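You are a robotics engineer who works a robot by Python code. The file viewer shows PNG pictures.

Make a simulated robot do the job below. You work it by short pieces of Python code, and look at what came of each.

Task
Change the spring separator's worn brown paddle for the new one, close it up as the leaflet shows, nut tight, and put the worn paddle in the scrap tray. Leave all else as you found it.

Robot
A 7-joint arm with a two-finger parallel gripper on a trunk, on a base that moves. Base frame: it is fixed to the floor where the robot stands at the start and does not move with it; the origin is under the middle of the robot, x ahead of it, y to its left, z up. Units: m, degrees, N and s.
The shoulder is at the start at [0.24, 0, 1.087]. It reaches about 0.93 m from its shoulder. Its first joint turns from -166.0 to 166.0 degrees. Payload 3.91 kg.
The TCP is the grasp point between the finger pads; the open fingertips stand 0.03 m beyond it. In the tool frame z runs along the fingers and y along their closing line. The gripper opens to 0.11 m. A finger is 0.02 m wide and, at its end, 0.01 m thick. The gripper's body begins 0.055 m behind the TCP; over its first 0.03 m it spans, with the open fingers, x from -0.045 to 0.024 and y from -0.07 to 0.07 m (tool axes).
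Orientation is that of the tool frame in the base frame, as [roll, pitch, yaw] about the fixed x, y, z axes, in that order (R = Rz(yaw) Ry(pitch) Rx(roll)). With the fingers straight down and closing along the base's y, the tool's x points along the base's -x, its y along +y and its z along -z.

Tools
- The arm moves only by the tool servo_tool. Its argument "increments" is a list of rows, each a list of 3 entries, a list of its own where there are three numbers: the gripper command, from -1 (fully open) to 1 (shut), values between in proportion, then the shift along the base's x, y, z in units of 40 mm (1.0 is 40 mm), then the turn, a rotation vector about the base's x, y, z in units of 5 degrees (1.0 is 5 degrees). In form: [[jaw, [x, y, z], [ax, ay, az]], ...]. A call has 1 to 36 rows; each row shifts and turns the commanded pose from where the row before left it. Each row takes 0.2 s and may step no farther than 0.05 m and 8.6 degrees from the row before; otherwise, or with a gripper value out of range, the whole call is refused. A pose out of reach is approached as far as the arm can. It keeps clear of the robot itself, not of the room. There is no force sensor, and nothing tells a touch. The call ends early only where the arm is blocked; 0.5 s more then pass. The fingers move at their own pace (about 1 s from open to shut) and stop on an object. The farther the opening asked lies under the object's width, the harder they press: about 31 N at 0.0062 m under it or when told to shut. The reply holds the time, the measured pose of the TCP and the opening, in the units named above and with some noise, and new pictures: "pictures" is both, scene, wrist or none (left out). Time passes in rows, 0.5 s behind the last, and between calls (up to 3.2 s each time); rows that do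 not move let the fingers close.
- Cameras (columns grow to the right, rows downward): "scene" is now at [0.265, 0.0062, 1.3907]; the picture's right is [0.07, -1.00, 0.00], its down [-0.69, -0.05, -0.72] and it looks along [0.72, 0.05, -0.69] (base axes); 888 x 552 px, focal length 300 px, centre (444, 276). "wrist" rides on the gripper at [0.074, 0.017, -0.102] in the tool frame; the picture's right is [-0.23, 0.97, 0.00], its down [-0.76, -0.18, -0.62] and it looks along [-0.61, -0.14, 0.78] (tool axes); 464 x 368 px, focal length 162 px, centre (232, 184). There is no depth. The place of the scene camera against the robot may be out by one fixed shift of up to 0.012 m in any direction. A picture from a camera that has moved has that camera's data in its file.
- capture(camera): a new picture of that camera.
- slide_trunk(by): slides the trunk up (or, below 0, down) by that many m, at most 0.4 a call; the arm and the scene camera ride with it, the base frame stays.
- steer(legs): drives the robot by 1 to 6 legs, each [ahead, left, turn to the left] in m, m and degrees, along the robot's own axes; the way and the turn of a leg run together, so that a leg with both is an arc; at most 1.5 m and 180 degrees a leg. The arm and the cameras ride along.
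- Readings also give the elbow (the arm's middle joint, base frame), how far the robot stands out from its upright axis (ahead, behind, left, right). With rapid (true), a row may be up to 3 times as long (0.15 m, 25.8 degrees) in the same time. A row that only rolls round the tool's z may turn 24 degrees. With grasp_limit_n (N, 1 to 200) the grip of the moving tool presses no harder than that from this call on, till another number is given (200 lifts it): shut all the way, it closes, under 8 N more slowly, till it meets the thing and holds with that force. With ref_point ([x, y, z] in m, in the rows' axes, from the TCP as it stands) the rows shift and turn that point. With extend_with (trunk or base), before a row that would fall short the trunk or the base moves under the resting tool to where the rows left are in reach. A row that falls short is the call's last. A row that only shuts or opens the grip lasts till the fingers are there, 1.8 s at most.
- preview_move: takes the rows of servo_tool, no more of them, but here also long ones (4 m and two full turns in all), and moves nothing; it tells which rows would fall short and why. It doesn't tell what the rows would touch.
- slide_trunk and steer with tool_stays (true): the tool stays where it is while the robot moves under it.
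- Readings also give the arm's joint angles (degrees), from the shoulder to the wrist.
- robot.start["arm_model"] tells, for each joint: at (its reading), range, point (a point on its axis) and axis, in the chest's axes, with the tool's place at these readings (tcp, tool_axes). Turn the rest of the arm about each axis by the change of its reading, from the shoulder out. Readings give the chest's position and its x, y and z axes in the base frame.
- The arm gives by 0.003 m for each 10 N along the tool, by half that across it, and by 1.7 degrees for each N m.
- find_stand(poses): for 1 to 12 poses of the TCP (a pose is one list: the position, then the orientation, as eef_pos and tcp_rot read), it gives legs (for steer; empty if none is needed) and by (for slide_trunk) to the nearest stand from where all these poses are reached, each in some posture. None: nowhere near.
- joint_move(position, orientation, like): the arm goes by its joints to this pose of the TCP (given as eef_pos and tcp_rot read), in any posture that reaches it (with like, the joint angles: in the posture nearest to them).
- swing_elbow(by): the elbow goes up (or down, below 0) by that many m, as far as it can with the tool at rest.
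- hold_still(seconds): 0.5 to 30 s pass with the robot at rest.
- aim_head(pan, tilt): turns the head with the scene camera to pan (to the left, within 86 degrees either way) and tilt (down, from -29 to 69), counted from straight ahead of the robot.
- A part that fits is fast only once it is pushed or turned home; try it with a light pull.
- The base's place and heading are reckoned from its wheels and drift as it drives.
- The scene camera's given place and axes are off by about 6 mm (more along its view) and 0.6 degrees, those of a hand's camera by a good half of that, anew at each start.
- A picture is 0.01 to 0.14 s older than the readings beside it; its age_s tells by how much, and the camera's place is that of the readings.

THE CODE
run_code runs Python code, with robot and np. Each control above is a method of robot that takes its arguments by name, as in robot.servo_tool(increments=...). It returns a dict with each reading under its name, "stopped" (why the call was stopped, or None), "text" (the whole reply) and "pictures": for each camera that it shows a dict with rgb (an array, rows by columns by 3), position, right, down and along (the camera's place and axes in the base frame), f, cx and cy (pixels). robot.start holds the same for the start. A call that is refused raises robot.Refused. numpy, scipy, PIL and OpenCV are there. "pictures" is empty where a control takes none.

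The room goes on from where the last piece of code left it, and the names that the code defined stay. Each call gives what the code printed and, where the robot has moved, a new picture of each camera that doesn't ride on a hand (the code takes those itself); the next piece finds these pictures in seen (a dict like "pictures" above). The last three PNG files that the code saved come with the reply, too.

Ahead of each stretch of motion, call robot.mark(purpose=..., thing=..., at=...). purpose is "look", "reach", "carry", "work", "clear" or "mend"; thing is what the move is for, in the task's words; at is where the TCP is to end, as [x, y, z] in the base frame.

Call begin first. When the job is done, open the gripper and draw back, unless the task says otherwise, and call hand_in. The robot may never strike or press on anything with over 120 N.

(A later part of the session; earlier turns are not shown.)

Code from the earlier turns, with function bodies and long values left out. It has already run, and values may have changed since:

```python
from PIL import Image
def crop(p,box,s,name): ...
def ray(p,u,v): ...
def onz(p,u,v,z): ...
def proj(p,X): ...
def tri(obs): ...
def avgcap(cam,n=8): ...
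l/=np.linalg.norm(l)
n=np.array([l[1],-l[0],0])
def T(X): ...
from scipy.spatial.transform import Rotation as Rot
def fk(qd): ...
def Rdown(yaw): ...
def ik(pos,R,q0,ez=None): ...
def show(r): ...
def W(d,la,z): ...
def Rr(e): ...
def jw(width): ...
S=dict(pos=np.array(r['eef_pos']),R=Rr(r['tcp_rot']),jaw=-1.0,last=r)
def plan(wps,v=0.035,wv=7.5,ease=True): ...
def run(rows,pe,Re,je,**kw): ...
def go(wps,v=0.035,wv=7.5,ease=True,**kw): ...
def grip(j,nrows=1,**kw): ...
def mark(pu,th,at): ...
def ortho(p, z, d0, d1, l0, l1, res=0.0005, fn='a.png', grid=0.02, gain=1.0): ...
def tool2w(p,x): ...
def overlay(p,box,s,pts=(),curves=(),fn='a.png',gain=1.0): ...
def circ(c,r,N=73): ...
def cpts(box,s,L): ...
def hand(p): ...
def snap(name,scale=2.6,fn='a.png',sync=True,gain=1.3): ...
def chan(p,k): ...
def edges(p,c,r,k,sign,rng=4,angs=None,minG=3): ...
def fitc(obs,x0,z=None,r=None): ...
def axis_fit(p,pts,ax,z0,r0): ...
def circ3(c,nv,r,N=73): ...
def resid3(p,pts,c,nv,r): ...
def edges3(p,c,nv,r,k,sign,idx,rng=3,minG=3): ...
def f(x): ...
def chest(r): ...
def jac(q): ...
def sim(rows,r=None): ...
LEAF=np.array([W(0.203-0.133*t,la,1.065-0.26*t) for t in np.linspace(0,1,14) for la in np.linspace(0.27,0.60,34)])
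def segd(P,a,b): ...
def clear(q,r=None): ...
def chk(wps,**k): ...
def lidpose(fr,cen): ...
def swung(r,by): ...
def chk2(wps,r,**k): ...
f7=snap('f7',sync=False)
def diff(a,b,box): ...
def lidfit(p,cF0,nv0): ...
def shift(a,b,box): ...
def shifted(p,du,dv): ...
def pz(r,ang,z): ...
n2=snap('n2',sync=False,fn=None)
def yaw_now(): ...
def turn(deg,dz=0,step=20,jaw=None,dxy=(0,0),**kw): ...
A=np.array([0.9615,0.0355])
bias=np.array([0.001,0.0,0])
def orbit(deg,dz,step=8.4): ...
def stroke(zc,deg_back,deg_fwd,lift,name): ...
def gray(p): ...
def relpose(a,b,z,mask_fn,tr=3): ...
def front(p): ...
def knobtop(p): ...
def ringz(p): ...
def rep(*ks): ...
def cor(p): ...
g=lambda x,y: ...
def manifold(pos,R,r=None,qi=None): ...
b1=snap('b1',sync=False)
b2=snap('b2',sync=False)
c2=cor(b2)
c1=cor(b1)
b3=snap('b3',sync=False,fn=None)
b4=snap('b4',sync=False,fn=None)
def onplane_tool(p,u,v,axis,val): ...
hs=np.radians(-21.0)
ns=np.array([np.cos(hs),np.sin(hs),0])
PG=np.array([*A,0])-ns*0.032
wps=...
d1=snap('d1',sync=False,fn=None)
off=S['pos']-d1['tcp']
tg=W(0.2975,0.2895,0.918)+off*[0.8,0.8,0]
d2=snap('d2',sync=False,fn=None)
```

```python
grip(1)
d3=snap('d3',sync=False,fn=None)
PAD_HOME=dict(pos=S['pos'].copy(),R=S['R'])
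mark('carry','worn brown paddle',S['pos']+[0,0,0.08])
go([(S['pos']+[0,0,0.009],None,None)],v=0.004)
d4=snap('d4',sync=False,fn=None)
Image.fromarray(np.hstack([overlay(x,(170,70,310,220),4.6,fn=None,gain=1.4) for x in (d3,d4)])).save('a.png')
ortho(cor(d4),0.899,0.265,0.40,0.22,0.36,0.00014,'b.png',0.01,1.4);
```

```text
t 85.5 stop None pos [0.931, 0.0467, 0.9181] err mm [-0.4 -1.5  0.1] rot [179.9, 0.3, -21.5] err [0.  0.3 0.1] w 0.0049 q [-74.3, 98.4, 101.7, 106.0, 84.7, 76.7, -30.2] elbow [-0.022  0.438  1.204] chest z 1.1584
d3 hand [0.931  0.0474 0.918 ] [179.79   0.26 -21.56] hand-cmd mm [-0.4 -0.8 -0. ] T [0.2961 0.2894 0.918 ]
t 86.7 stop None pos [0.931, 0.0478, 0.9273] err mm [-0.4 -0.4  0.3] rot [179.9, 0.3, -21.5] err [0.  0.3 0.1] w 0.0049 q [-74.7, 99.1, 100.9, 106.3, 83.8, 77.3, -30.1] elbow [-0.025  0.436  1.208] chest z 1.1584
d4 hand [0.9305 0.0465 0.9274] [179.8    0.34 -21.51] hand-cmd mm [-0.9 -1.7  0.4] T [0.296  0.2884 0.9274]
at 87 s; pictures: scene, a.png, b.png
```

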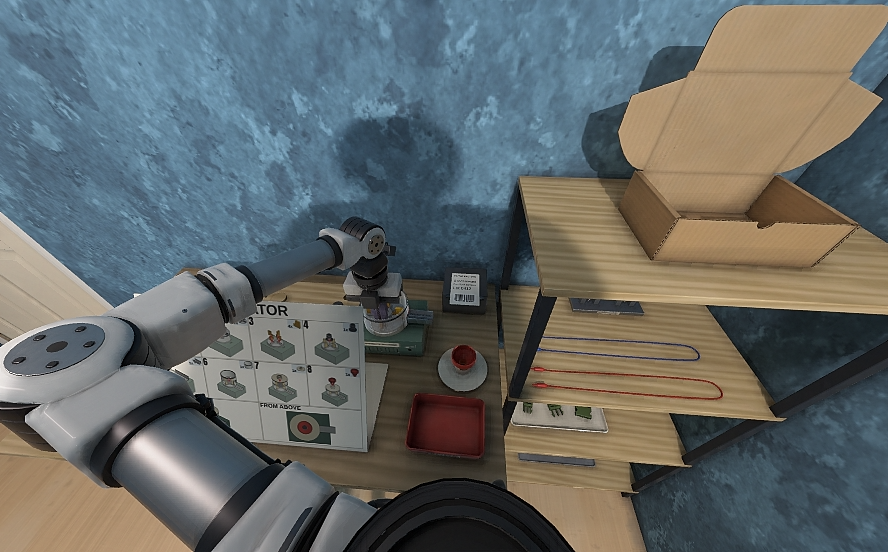

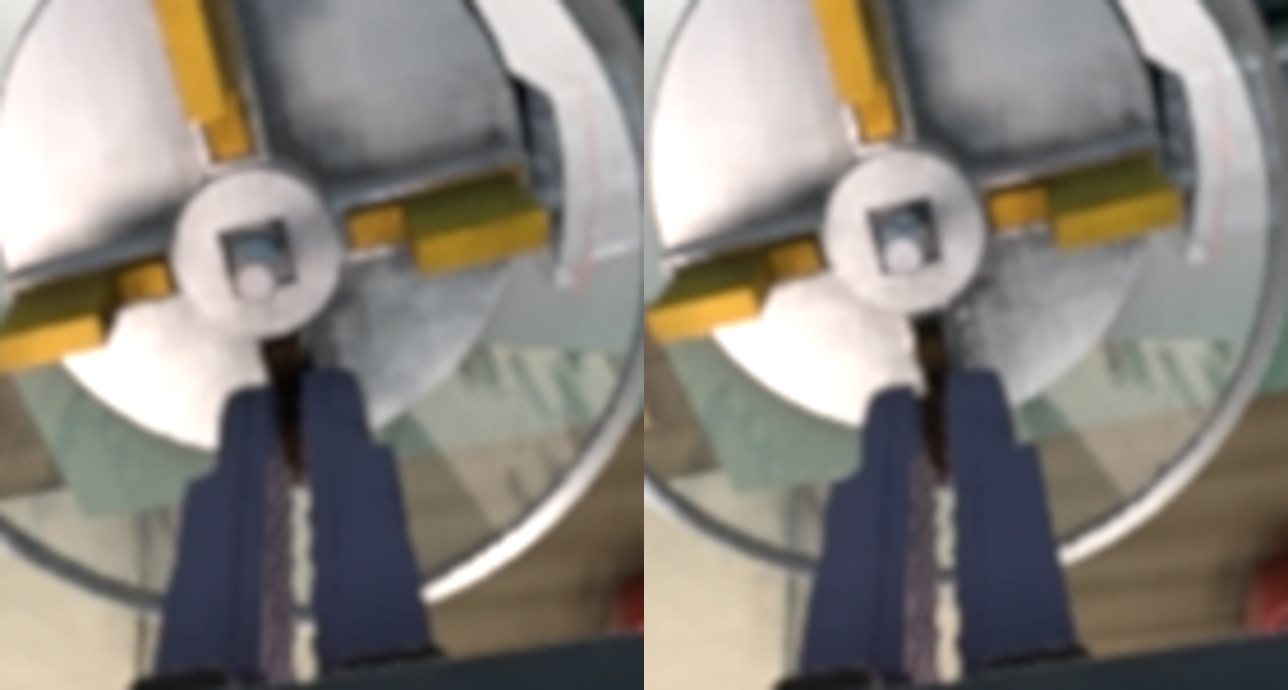

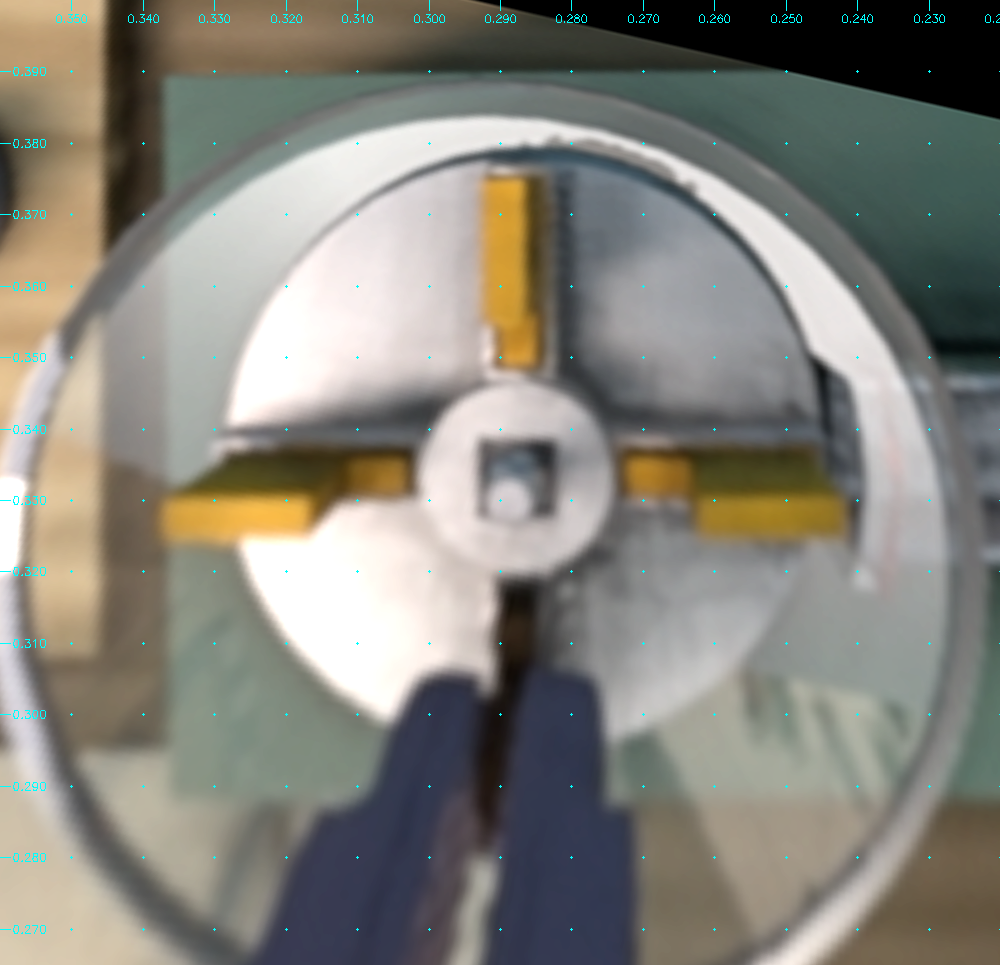

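```python
go([(S['pos']+[0,0,0.03],None,None)],v=0.012)
d5=snap('d5',sync=False,fn=None)
overlay(d5,(190,80,290,190),10,fn='a.png',gain=1.5)
ortho(cor(d5),0.878,0.265,0.40,0.22,0.36,0.00014,'b.png',0.01,1.4)
s16=avgcap('scene',6);sc=shifted(s16,3.98,-0.5)
for nm,ob in (('tray back right',[(cor(f7),*g(500,185)),(sc,482.5,400.5)]),('back left',[(cor(f7),*g(868,195)),(sc,417.5,394.5)])):
    X,e=tri(ob);print(nm,T(X),e)
for uv in ((416,394),(484,399),(484,455),(405,447)):print(T(onz(sc,*uv,0.835)))
TR=W(0.105,0.12,0.858)
wps=[(S['pos']+[0,0,0.038],None,None),(W(0.29,0.19,1.0),None,None),(W(0.19,0.125,0.985),None,None),(W(0.11,0.12,0.93),None,None),(TR+[0,0,0.01],None,None)]
chk(wps,v=0.035)
```

```text
t 87.8 stop None pos [0.9307, 0.0475, 0.9573] err mm [-0.7 -0.7  0.3] rot [179.8, 0.3, -21.5] err [-0.1  0.4  0.1] w 0.0049 q [-75.3, 101.3, 98.1, 106.5, 81.0, 79.3, -29.6] elbow [-0.029  0.432  1.226] chest z 1.1584
d5 hand [0.9298 0.0475 0.9569] [179.74   0.27 -21.57] hand-cmd mm [-1.5 -0.7 -0.1] T [0.295  0.2891 0.9569]
tray back right [0.1501 0.0522 0.8401] [array([ 0.3, -0. ]), array([ 0.1, -0. ])]
back left [0.1537 0.1904 0.8396] [array([-0.5, -0.1]), array([-0.2, -0.1])]
[0.1564 0.1939 0.835 ]
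[0.1557 0.0488 0.835 ]
[0.0499 0.0505 0.835 ]
[0.0529 0.1996 0.835 ]
rows 13 min {'fore': np.float64(0.115), 'elb': np.float64(0.183), 'up': np.float64(0.263), 'hand': np.float64(0.093), 'cam': np.float64(0.143)} end [-0.015  0.429  1.212] [-73. 101. 113. 147. 103.  68. -75.]
would fall short: row 11 (row 11: joint 4 at its end (1 is at the shoulder); short by 0.025 m and 0.0 degrees; the last pose is in reach with the trunk moved by -0.2 m; with extend_with the robot looks for a place from which the rows are in reach)
at 88 s; pictures: scene, a.png, b.png
```

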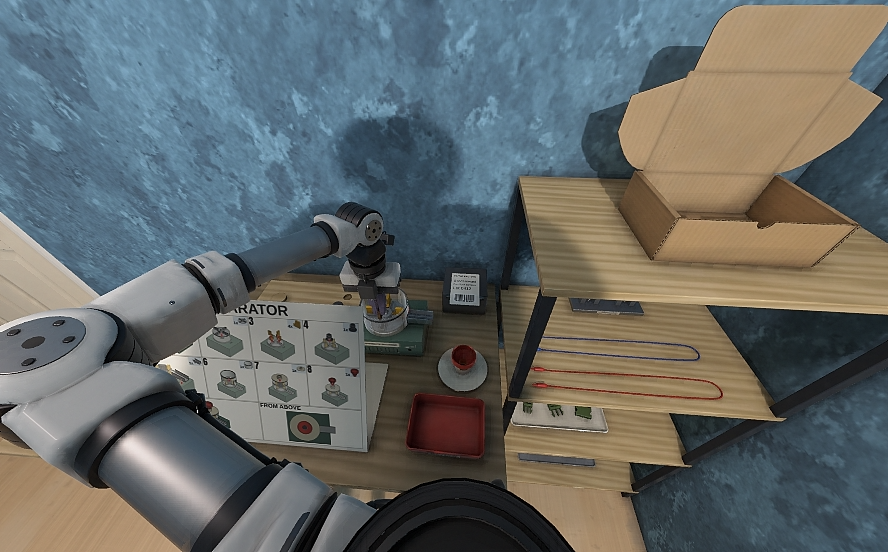

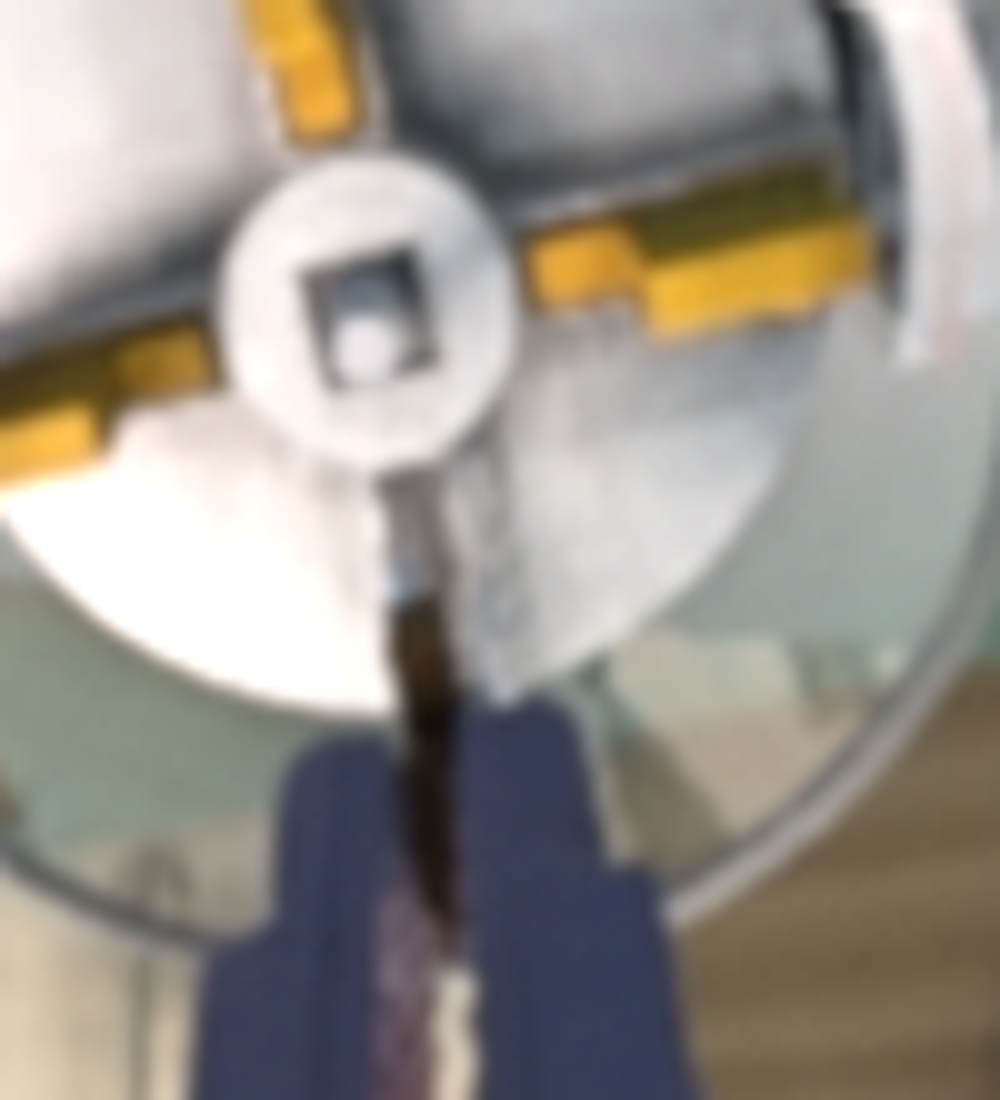

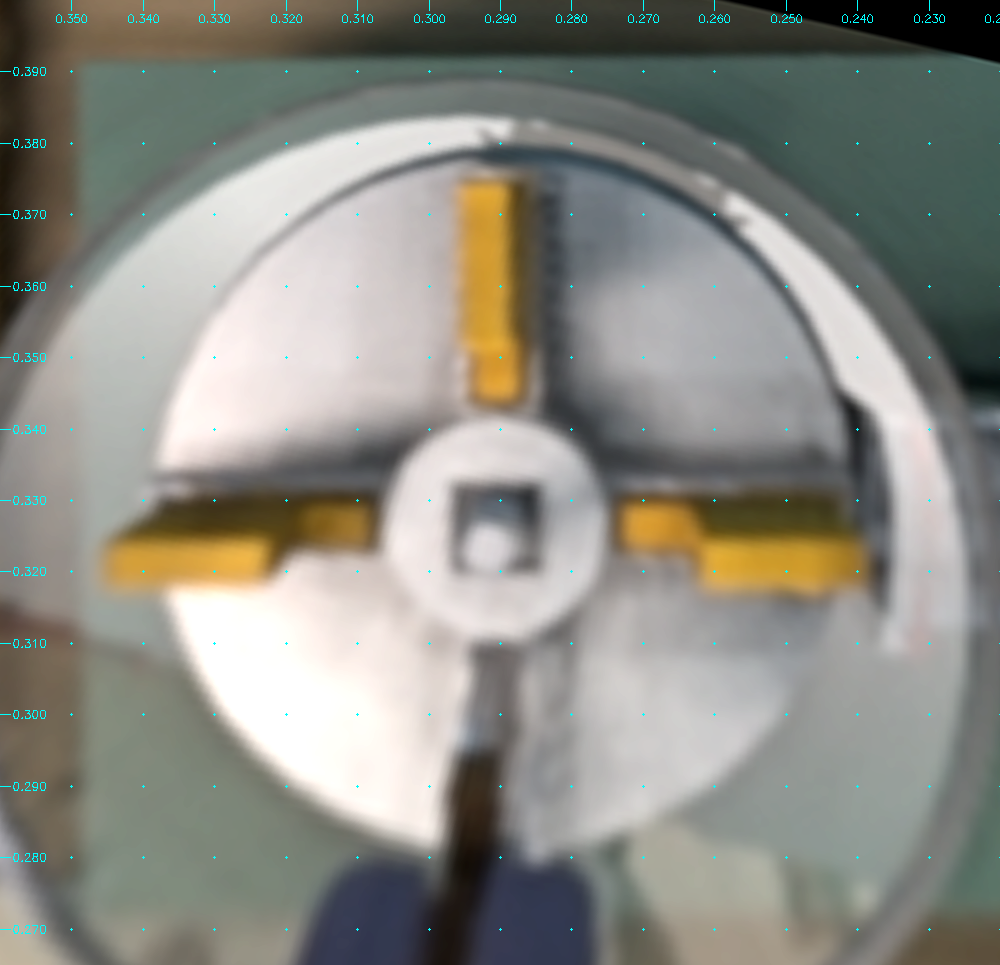

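```python
Rp=S['R']
def lean(a): return Rot.from_rotvec(l*np.radians(a))*Rp
print(lean(18).apply([0,0,-1])@n)
TR=W(0.120,0.122,0.862)
wps=[(S['pos']+[0,0,0.036],None,None),(W(0.288,0.19,0.998),lean(2),None),(W(0.20,0.128,0.975),lean(12),None),(W(0.128,0.122,0.915),lean(18),None),(TR,lean(18),None)]
chk(wps,v=0.033)
```

```text
0.3090169943749474
rows 13 min {'fore': np.float64(0.086), 'elb': np.float64(0.135), 'up': np.float64(0.222), 'hand': np.float64(0.093), 'cam': np.float64(0.143)} end [0.023 0.413 1.195] [-66.  98. 112. 133.  82.  76. -62.]
every row is in reach
at 88 s; pictures: scene
```

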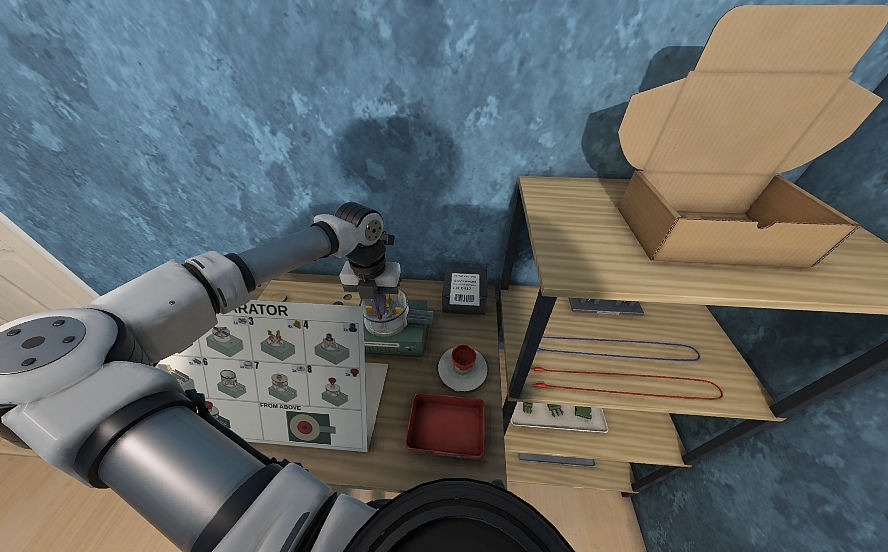

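```python
mark('carry','worn brown paddle',TR)
go(wps,v=0.033)
t1=snap('t1',sync=False);s17=avgcap('scene',6)
overlay(s17,(385,330,515,470),7,fn='b.png',gain=1.6)
print(clear(np.array(S['last']['joint angles'])))
```

```text
t 90.8 stop None pos [0.7048, -0.0449, 0.861] err mm [-0.4 -2.6 -1. ] rot [-179.7, 18.1, -21.5] err [0.2 0.  0. ] w 0.0049 q [-65.7, 98.2, 112.0, 133.2, 82.1, 76.3, -62.5] elbow [0.022 0.411 1.191] chest z 1.1567
t1 hand [ 0.7047 -0.0453  0.8619] [-179.85   18.15  -21.5 ] hand-cmd mm [-0.4 -3.  -0.1] T [0.1208 0.119  0.8619]
{'fore': np.float64(0.087), 'elb': np.float64(0.134), 'up': np.float64(0.221), 'hand': np.float64(0.152), 'cam': np.float64(0.166), 'elbow': array([0.025, 0.412, 1.195]), 'q': array([-66.,  98., 112., 133.,  82.,  76., -62.])}
at 91 s; pictures: scene, a.png, b.png
```

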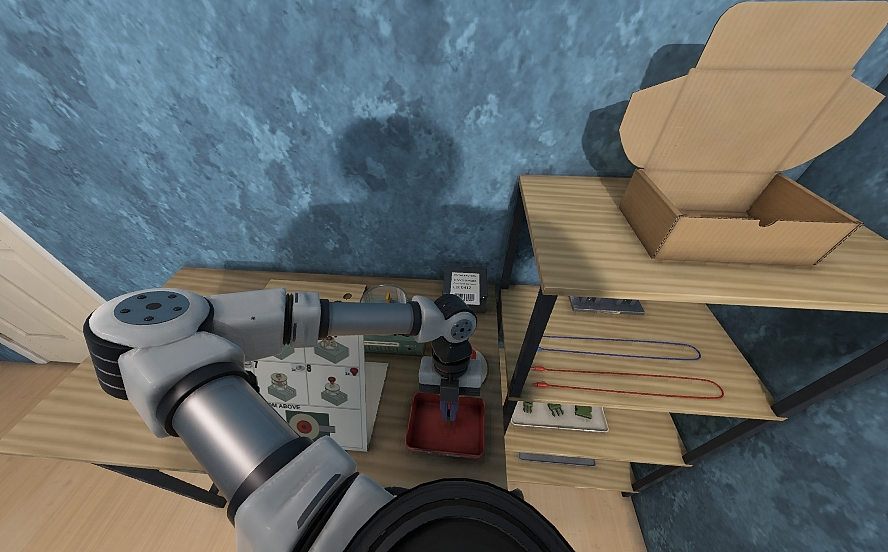

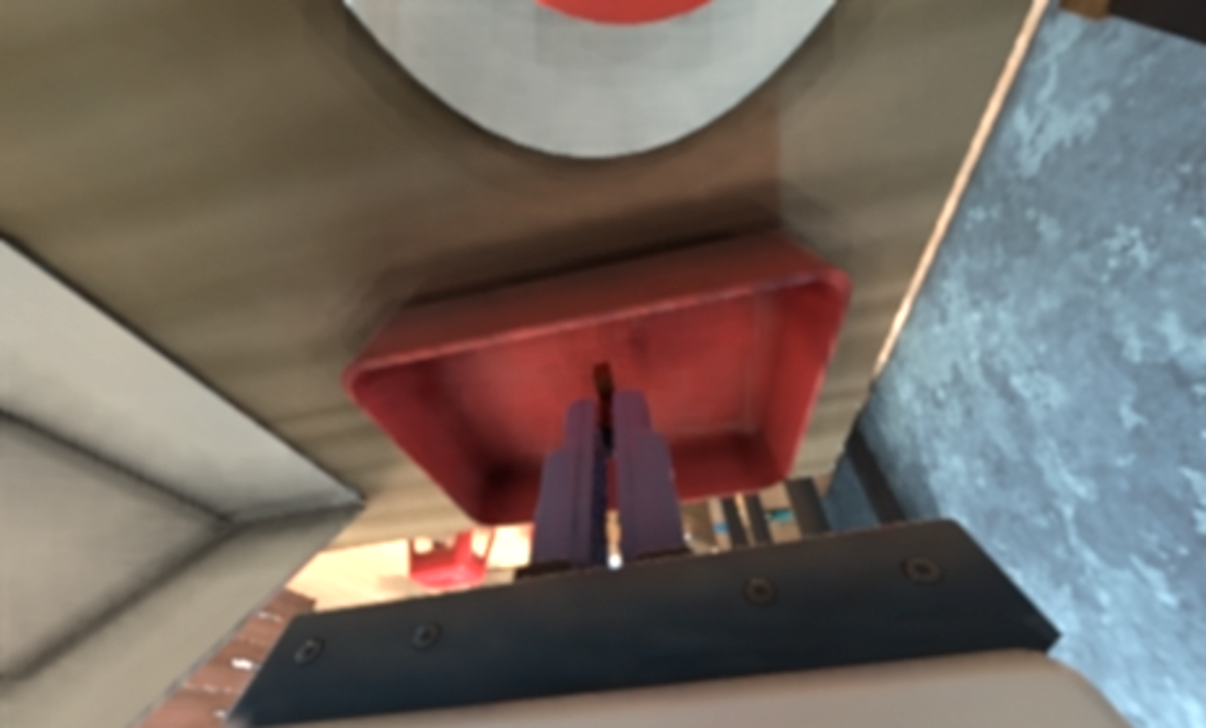

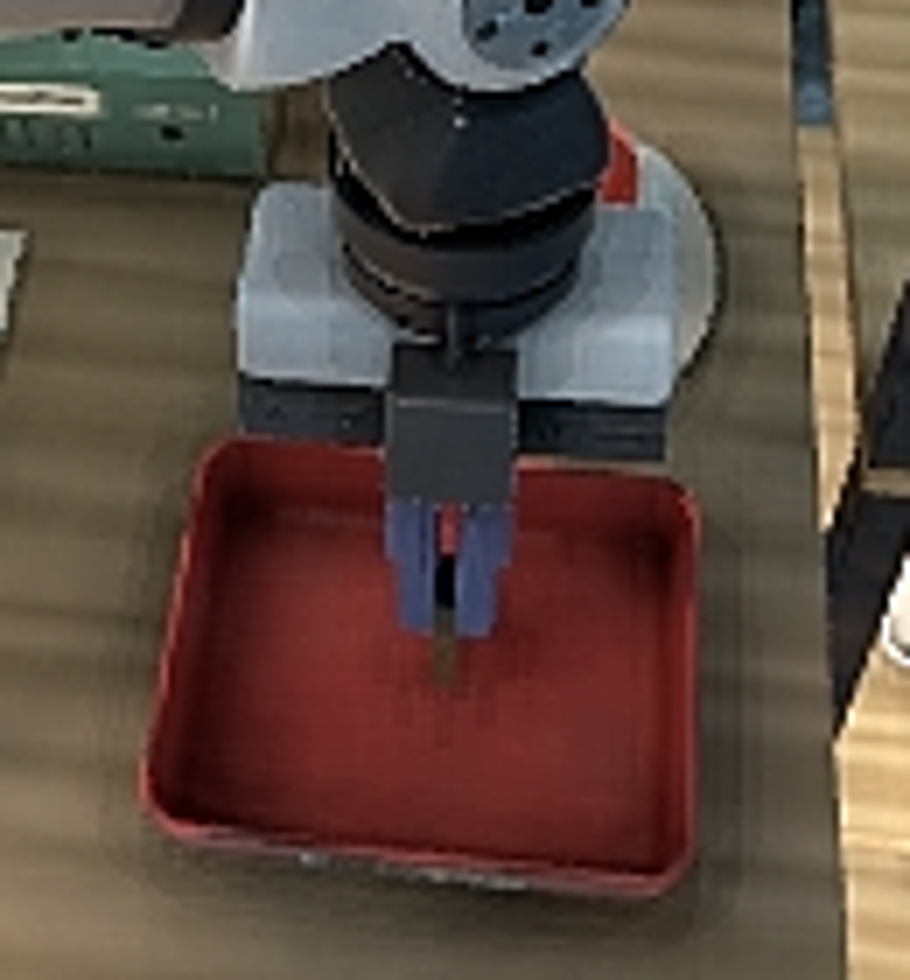

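```python
overlay(t1,(215,130,255,185),18,fn='a.png',gain=1.8)
pb=onplane_tool(cor(t1),602/2.6,363.5/2.6,0,0.0155);print('foot bottom in tool',pb,'world',T(tool2w(t1,pb)))
print(onplane_tool(cor(d5),190+418/10,80+597/10,0,0.0155))
gap=float(np.clip(tool2w(t1,pb)[2]-0.8045,0,0.012));print(gap)
go([(S['pos']-[0,0,gap],None,None)],v=0.008)
mark('clear','worn brown paddle',S['pos']+[0,0,0.06])
grip(jw(0.026),2)
t2=snap('t2',sync=False,fn='b.png')
```

```text
foot bottom in tool [ 0.0155 -0.0004  0.043 ] world [0.1221 0.1196 0.8162]
[ 0.0155 -0.0002  0.0431]
0.01172920134596045
t 91.5 stop None pos [0.7052, -0.0421, 0.8519] err mm [0.  0.2 1.6] rot [-179.7, 18.1, -21.5] err [0.2 0.  0. ] w 0.0049 q [-65.5, 97.5, 113.5, 132.7, 83.5, 75.6, -62.4] elbow [0.026 0.412 1.186] chest z 1.1568
t 92.5 stop None pos [0.7057, -0.0432, 0.8494] err mm [ 0.5 -0.9 -0.9] rot [-179.8, 18.0, -21.6] err [ 0.1 -0.  -0. ] w 0.026 q [-65.6, 97.4, 113.6, 132.7, 83.7, 75.5, -62.2] elbow [0.026 0.413 1.19 ] chest z 1.1567
t2 hand [ 0.7047 -0.0429  0.8505] [-179.99   18.17  -21.57] hand-cmd mm [-0.5 -0.7  0.2] T [0.1198 0.1212 0.8505]
at 93 s; pictures: scene, a.png, b.png
```

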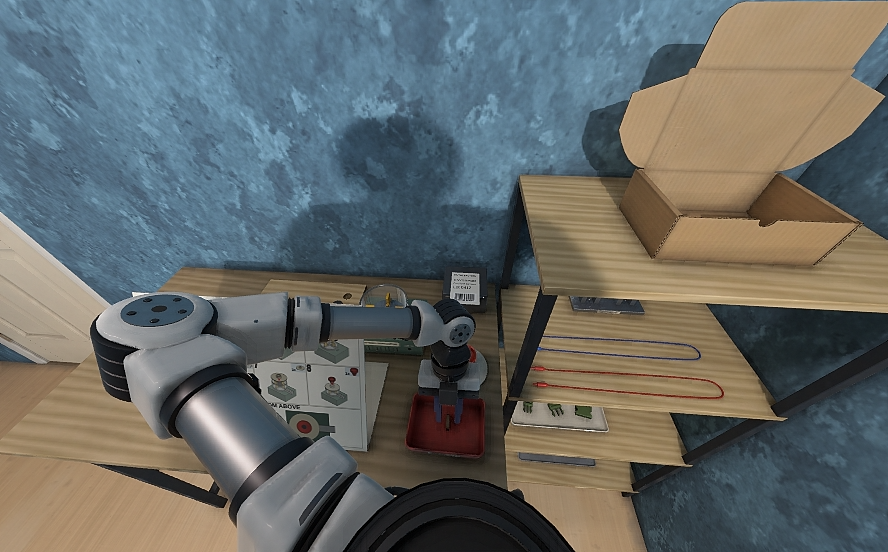

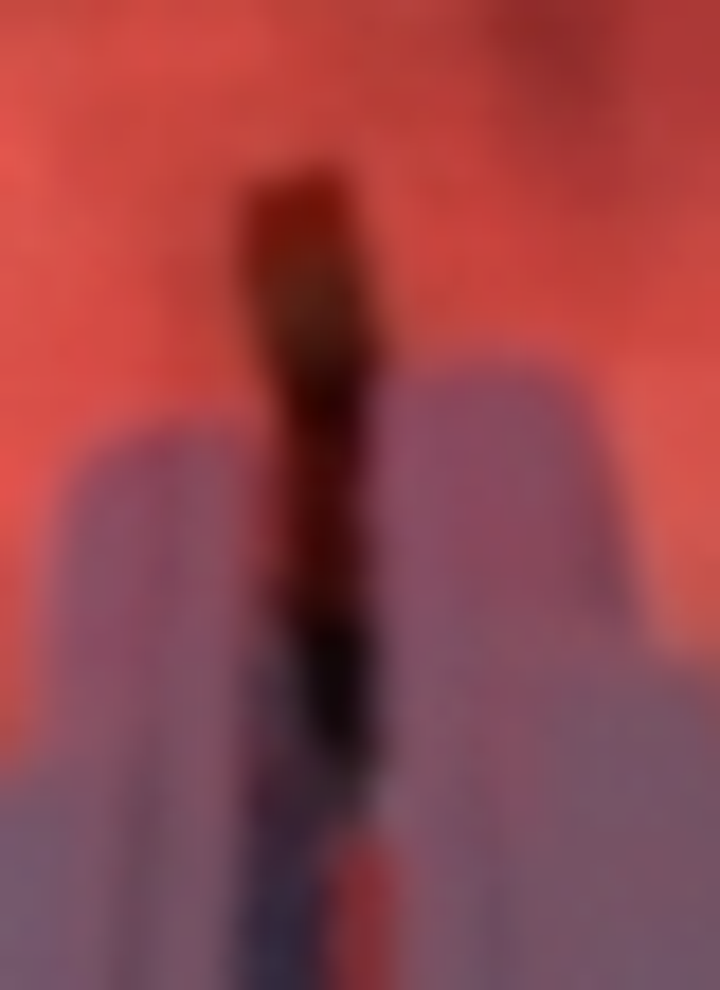

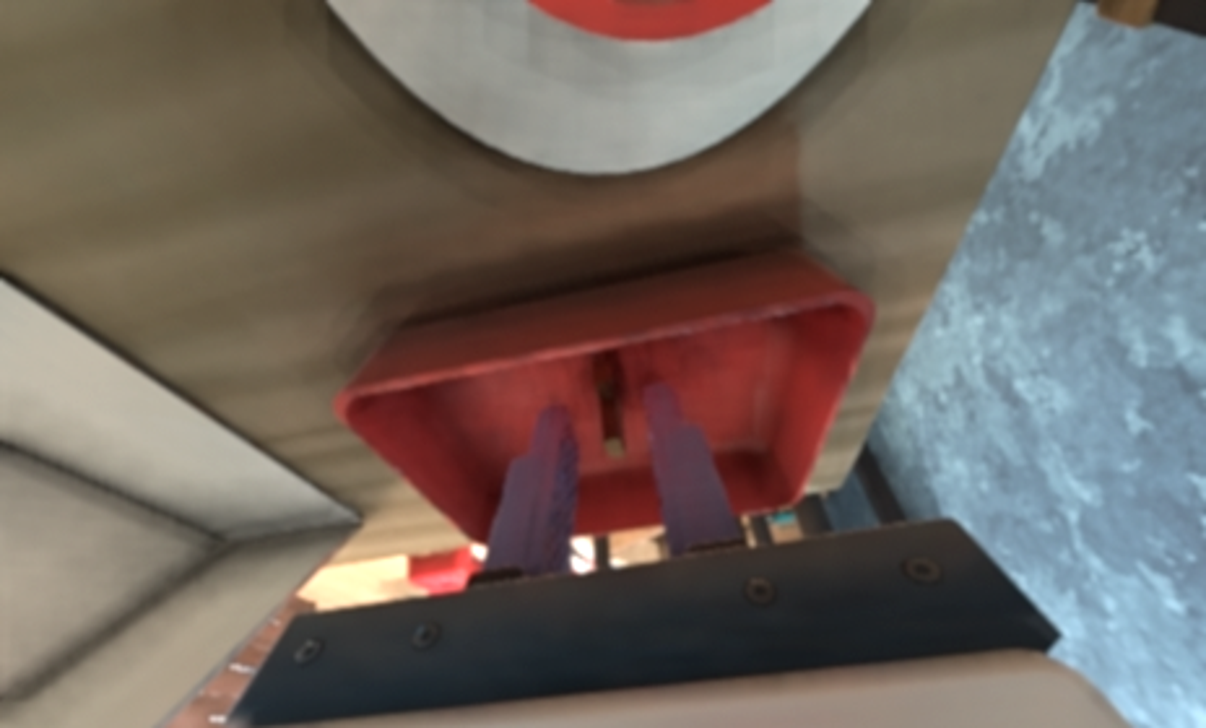

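```python
NPD=W(0.2987,0.4855,0.853)
def Ry(y,a=0): return Rot.from_rotvec(l*np.radians(a))*Rr([180,0,y])
wps=[(S['pos']+[0,0,0.05]+n*0.008,None,None),(W(0.215,0.13,0.965),Ry(-12,10),jw(0.02)),(W(0.305,0.22,0.99),Ry(10,2),None),(W(0.31,0.40,0.985),Ry(52),None),(W(0.30,0.48,0.955),Ry(66),None),(NPD+[0,0,0.067],Ry(68),None)]
chk(wps,v=0.038)
# the gripper body's corners against the leaflet along the way
def bodyclear(wps,**k):
    rows=plan(wps,**k)[0];p_=S['pos'].copy();R_=S['R'];m=9
    pts=np.array([[x,y,z] for x,y in ((0.024,.07),(0.024,-.07),(-.02,.07),(-.02,-.07),(-0.055,0),(0.106,0.02)) for z in (-0.055,-0.09,-0.125)])
    for j,d,a in rows:
        p_=p_+np.array(d)*0.04;R_=Rot.from_rotvec(np.radians(np.array(a)*5))*R_
        X=p_+R_.apply(pts);m=min(m,np.linalg.norm(X[:,None]-LEAF[None],axis=2).min())
    return round(float(m),3)
print(bodyclear(wps,v=0.038))
```

```text
rows 18 min {'fore': np.float64(0.082), 'elb': np.float64(0.129), 'up': np.float64(0.217), 'hand': np.float64(0.096), 'cam': np.float64(0.107)} end [-0.049  0.44   1.216] [-79. 101. 108.  81.  75.  74. -88.]
every row is in reach
0.026
at 93 s; pictures: scene
```

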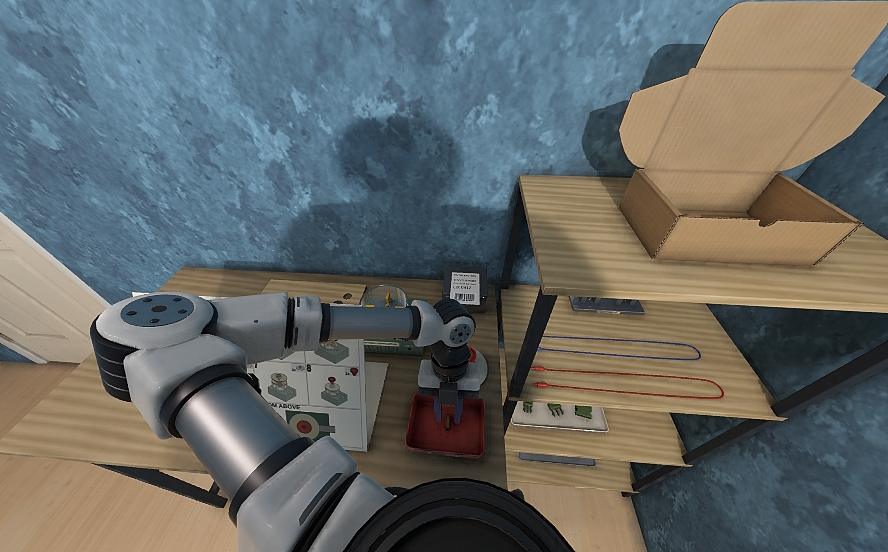

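```python
wps=[(S['pos']+[0,0,0.05]+n*0.008,None,None),(W(0.215,0.125,0.965),Ry(-12,10),jw(0.02)),(W(0.32,0.22,0.99),Ry(10,2),None),(W(0.33,0.40,0.985),Ry(52),None),(W(0.32,0.478,0.955),Ry(66),None),(NPD+[0,0,0.062],Ry(68),None)]
chk(wps,v=0.038);print(bodyclear(wps,v=0.038))
mark('reach','new paddle',NPD)
go(wps,v=0.038)
e1=snap('e1',sync=False,fn='a.png')
print(clear(np.array(S['last']['joint angles'])))
ortho(cor(e1),0.835,0.265,0.335,0.445,0.545,0.0001,'b.png',0.005,1.2);
```

```text
rows 19 min {'fore': np.float64(0.081), 'elb': np.float64(0.129), 'up': np.float64(0.217), 'hand': np.float64(0.096), 'cam': np.float64(0.107)} end [-0.048  0.44   1.214] [-78. 101. 109.  81.  76.  74. -88.]
every row is in reach
0.036
t 96.7 stop None pos [1.0049, 0.229, 0.9152] err mm [-1.5  0.5  0.2] rot [-179.9, 0.4, 67.9] err [-0.3  0.2 -0.1] w 0.0196 q [-78.3, 101.2, 109.3, 80.8, 74.8, 73.3, -87.8] elbow [-0.048  0.44   1.216] chest z 1.158
e1 hand [1.0055 0.2276 0.9158] [-180.      0.47   67.88] hand-cmd mm [-1.  -0.9  0.8] T [0.2981 0.4843 0.9158]
{'fore': np.float64(0.081), 'elb': np.float64(0.188), 'up': np.float64(0.293), 'hand': np.float64(0.095), 'cam': np.float64(0.106), 'elbow': array([-0.048,  0.44 ,  1.216]), 'q': array([-78., 101., 109.,  81.,  75.,  73., -88.])}
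at 97 s; pictures: scene, a.png, b.png
```

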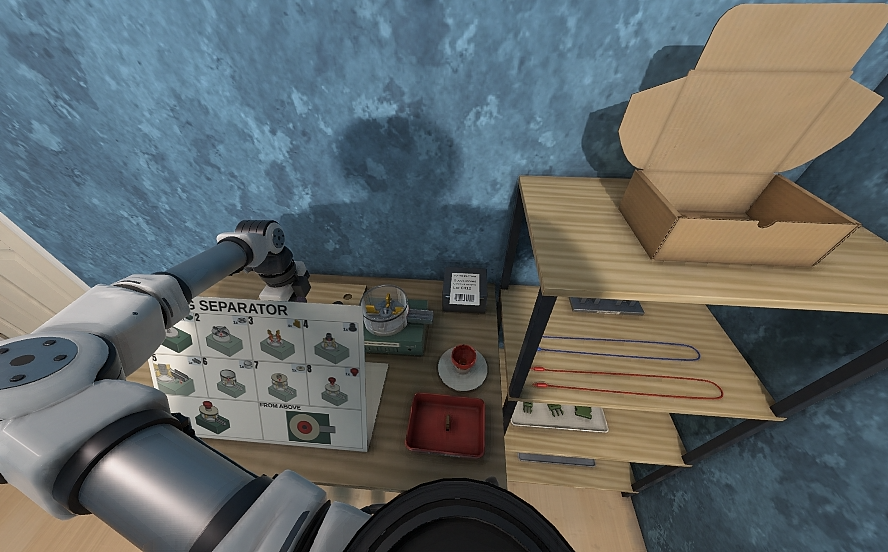

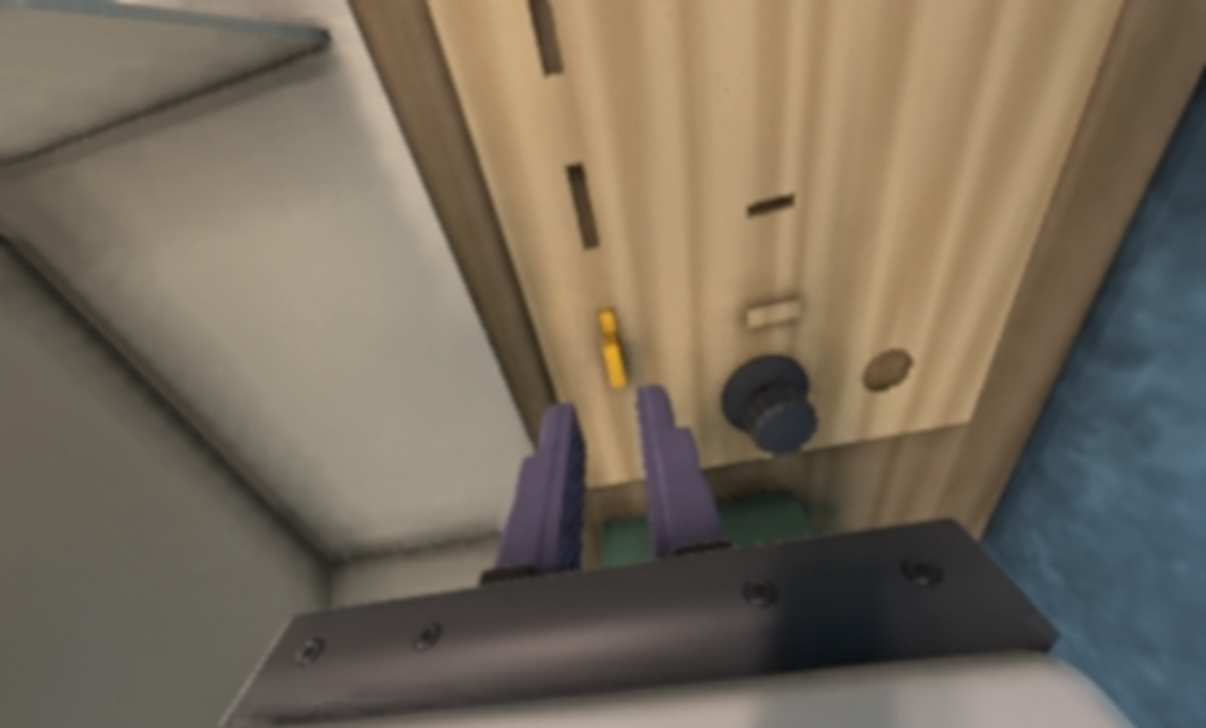

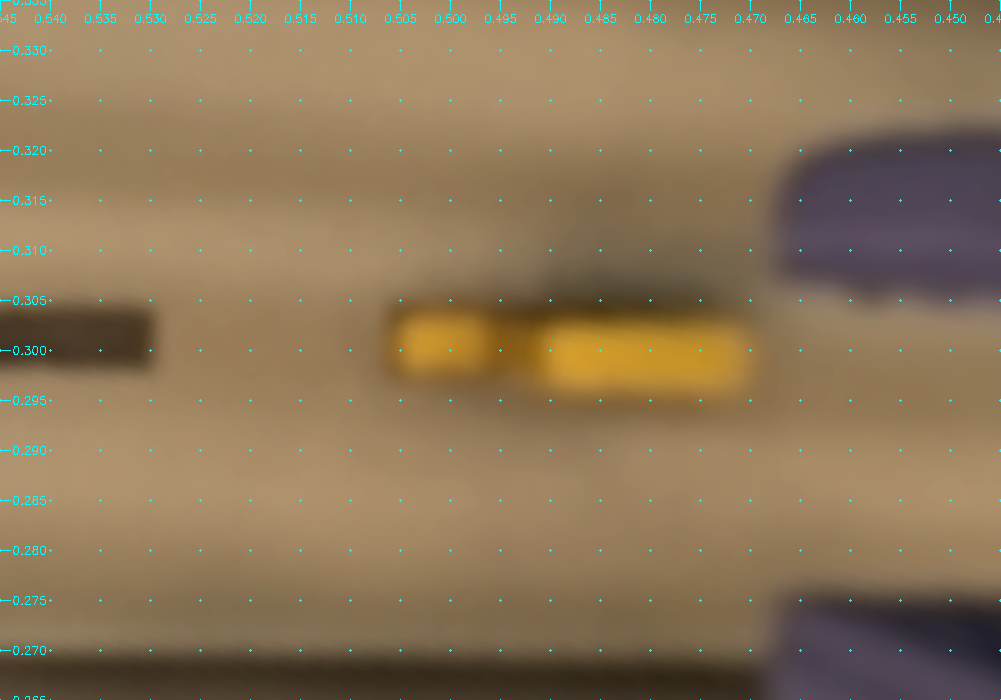

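```python
off=S['pos']-e1['tcp']
NPD=W(0.2993,0.485,0.8535)
wps=[(NPD+off*[0.6,0.6,0.5],None,None)]
for by in (0.06,0.075,0.09):
    rr=swung(S['last'],by);print(by,np.round(rr['joint angles']),end=' ');chk2(wps,rr,v=0.016)
mark('reach','new paddle',NPD)
r=robot.swing_elbow(by=0.08);show(r);S['last']=r
print(clear(np.array(r['joint angles'])));chk(wps,v=0.016)
```

```text
0.06 [-72. 113. 126.  81.  57.  62. -82.] rows 5 min {'fore': 0.048, 'elb': 0.167, 'up': 0.274, 'hand': 0.095, 'cam': 0.106} end [-0.007  0.419  1.24 ] [-70. 107. 130.  79.  61.  57. -83.] qmax [-70. 113. 130.  81.  61.  62. -82.]
0.075 [-69. 116. 132.  81.  52.  58. -80.] rows 5 min {'fore': 0.053, 'elb': 0.17, 'up': 0.275, 'hand': 0.095, 'cam': 0.106} end [0.005 0.409 1.255] [-67. 110. 135.  79.  55.  54. -81.] qmax [-67. 116. 135.  81.  55.  58. -80.]
0.09 [-66. 119. 139.  81.  45.  55. -76.] rows 5 min {'fore': 0.057, 'elb': 0.174, 'up': 0.276, 'hand': 0.095, 'cam': 0.106} end [0.018 0.397 1.269] [-64. 112. 142.  79.  48.  51. -77.] qmax [-64. 119. 142.  81.  48.  55. -76.]
None {'time': 98.0, 'eef_pos': [1.005, 0.2278, 0.9171], 'tcp_rot': [180.0, 0.4, 67.9], 'grip_width': 0.0196, 'joint angles': [-69.4, 115.7, 131.7, 80.9, 51.7, 58.5, -79.7], 'elbow': [0.6894, 0.2664, 1.2925], 'robot x, y, heading': [0.2205, 0.1256, -21.8], 'chest position': [0.3526, 0.0746, 1.1577]}
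{'fore': np.float64(0.1), 'elb': np.float64(0.215), 'up': np.float64(0.311), 'hand': np.float64(0.097), 'cam': np.float64(0.108), 'elbow': array([-0.009,  0.403,  1.293]), 'q': array([-69., 116., 132.,  81.,  52.,  58., -80.])}
rows 5 min {'fore': np.float64(0.055), 'elb': np.float64(0.17), 'up': np.float64(0.275), 'hand': np.float64(0.097), 'cam': np.float64(0.108)} end [0.006 0.41  1.256] [-67. 110. 135.  79.  55.  54. -81.]
every row is in reach
at 98 s; pictures: scene
```

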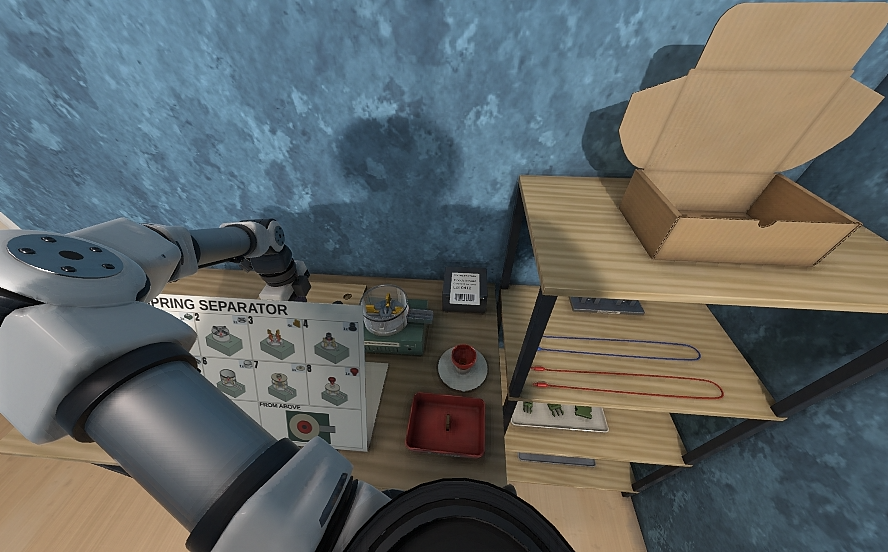

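```python
go([(NPD+off*[0.6,0.6,0.5]+[0,0,0.014],None,None)],v=0.018)
e2=snap('e2',sync=False,fn=None)
print(clear(np.array(S['last']['joint angles'])))
ortho(cor(e2),0.835,0.265,0.335,0.445,0.545,0.0001,'b.png',0.005,1.2)
s18=avgcap('scene',6);overlay(s18,(150,200,350,340),6,fn='a.png',gain=1.4);
```

```text
t 99.3 stop None pos [1.0072, 0.2276, 0.8673] err mm [-0.2 -0.7  0.2] rot [-180.0, 0.3, 67.8] err [-0.3  0.1 -0.2] w 0.0196 q [-72.3, 105.4, 124.6, 78.8, 64.7, 61.0, -84.4] elbow [-0.021  0.429  1.232] chest z 1.1576
e2 hand [1.008  0.227  0.8677] [179.83   0.43  67.88] hand-cmd mm [ 0.6 -1.3  0.6] T [0.3007 0.4847 0.8677]
{'fore': np.float64(0.054), 'elb': np.float64(0.171), 'up': np.float64(0.278), 'hand': np.float64(0.098), 'cam': np.float64(0.115), 'elbow': array([-0.017,  0.425,  1.234]), 'q': array([-72., 105., 125.,  79.,  65.,  61., -84.])}
at 99 s; pictures: scene, b.png, a.png
```

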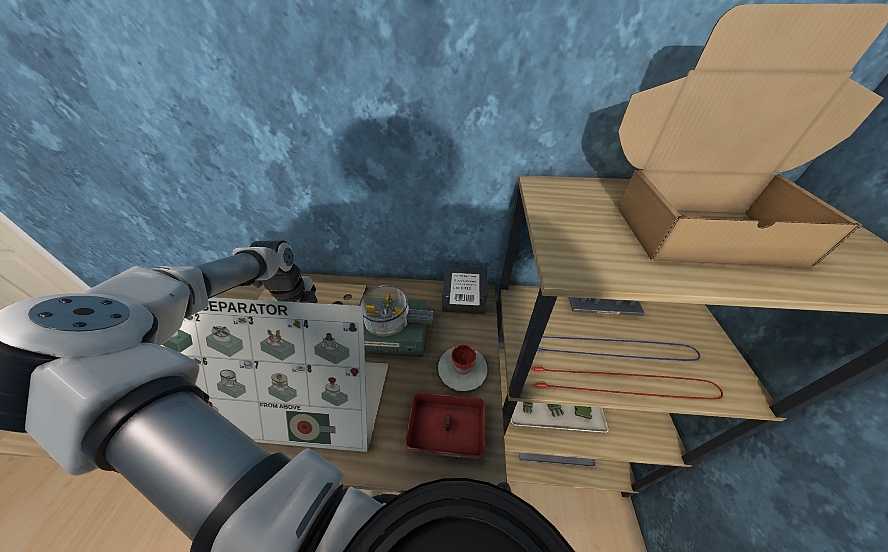

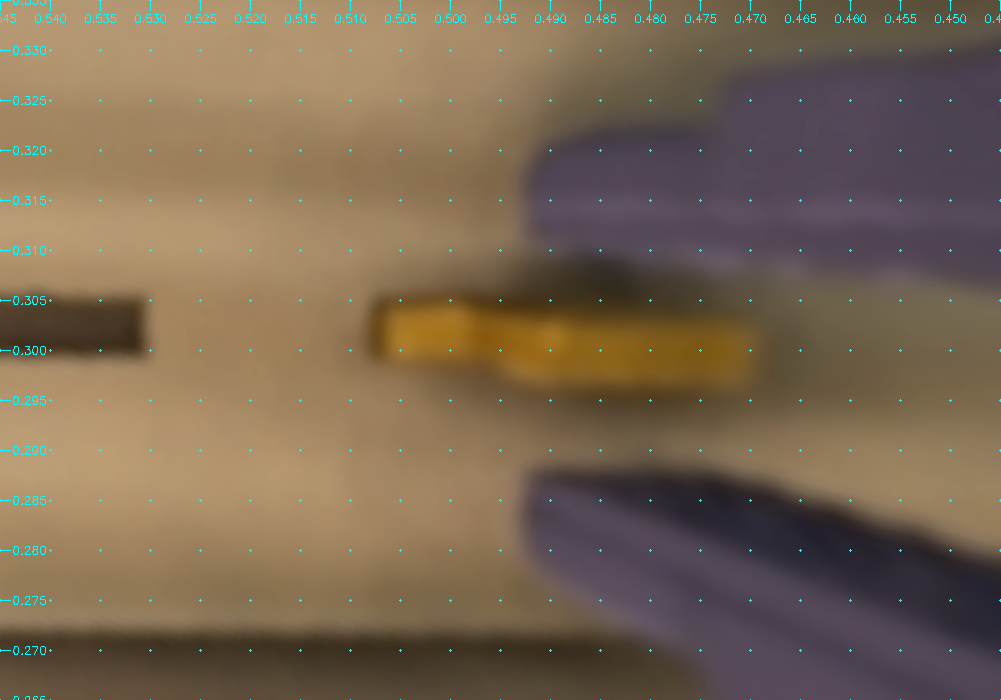

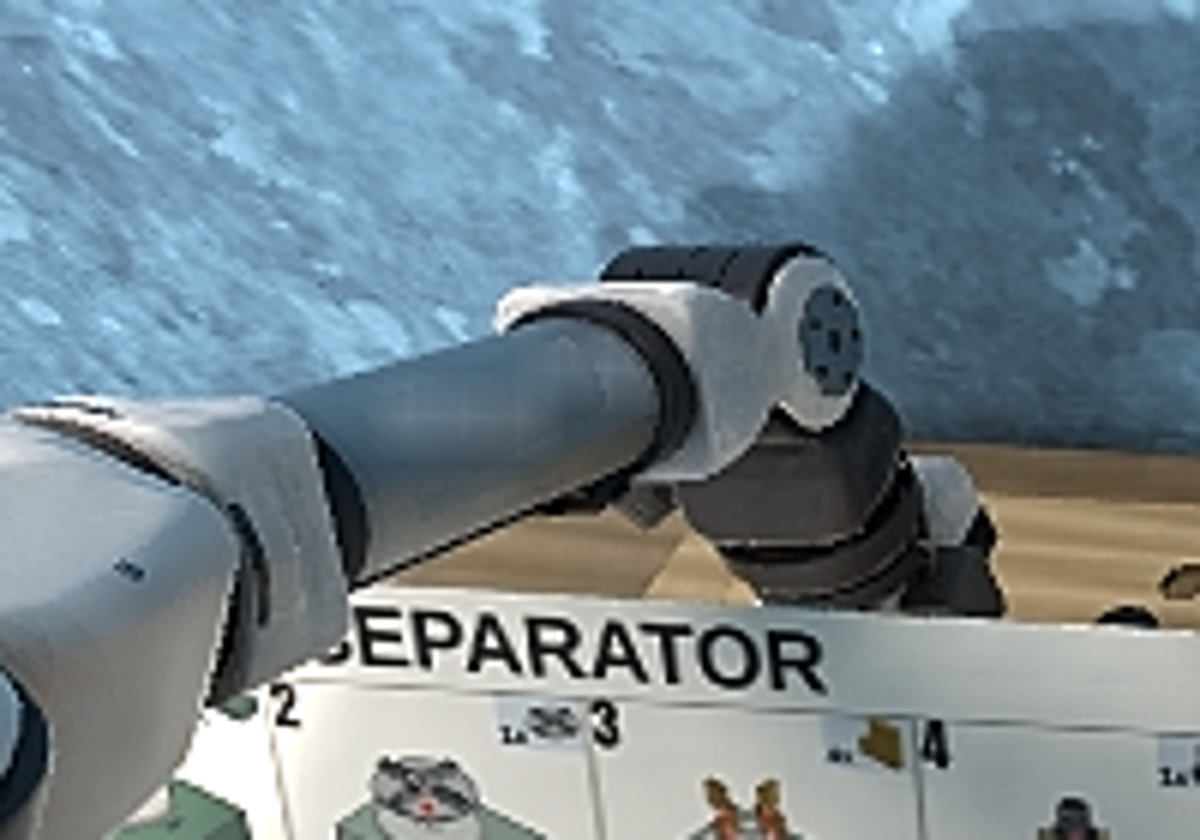

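```python
Rt=Rot.from_rotvec(l*np.radians(3.0))*S['R']
gp=S['pos']+S['R'].apply([0,0,0.025])-[0,0,0.0135]+n*0.0001+l*0.0003
wps=[(gp-Rt.apply([0,0,0.025]),Rt,None)]
chk(wps,v=0.012)
go(wps,v=0.012)
e3=snap('e3',sync=False,fn=None)
print(clear(np.array(S['last']['joint angles'])))
ortho(cor(e3),0.835,0.265,0.335,0.445,0.545,0.0001,'b.png',0.005,1.4)
Image.fromarray(np.hstack([overlay(x,(205,120,265,190),10,fn=None,gain=1.6) for x in (d2,e3)])).save('a.png')
s19=avgcap('scene',6);print('leaflet',shift(s18,s19,(290,310,360,380)))
```

```text
rows 2 min {'fore': np.float64(0.049), 'elb': np.float64(0.153), 'up': np.float64(0.259), 'hand': np.float64(0.098), 'cam': np.float64(0.115)} end [-0.003  0.422  1.222] [-70. 104. 126.  75.  65.  64. -84.]
every row is in reach
t 99.9 stop None pos [1.0086, 0.226, 0.8552] err mm [-0.2 -2.   1.6] rot [-177.1, 0.1, 67.8] err [-0.1 -0.1 -0.2] w 0.0196 q [-70.0, 104.1, 126.0, 76.3, 64.8, 63.1, -84.4] elbow [-0.006  0.422  1.227] chest z 1.1573
e3 hand [1.0074 0.2259 0.855 ] [-177.31    0.19   67.81] hand-cmd mm [-1.4 -2.1  1.5] T [0.3005 0.4835 0.855 ]
{'fore': np.float64(0.05), 'elb': np.float64(0.155), 'up': np.float64(0.261), 'hand': np.float64(0.109), 'cam': np.float64(0.128), 'elbow': array([-0.004,  0.421,  1.225]), 'q': array([-70., 104., 126.,  76.,  65.,  63., -84.])}
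leaflet [-0.05 -0.05]
at 100 s; pictures: scene, b.png, a.png
```

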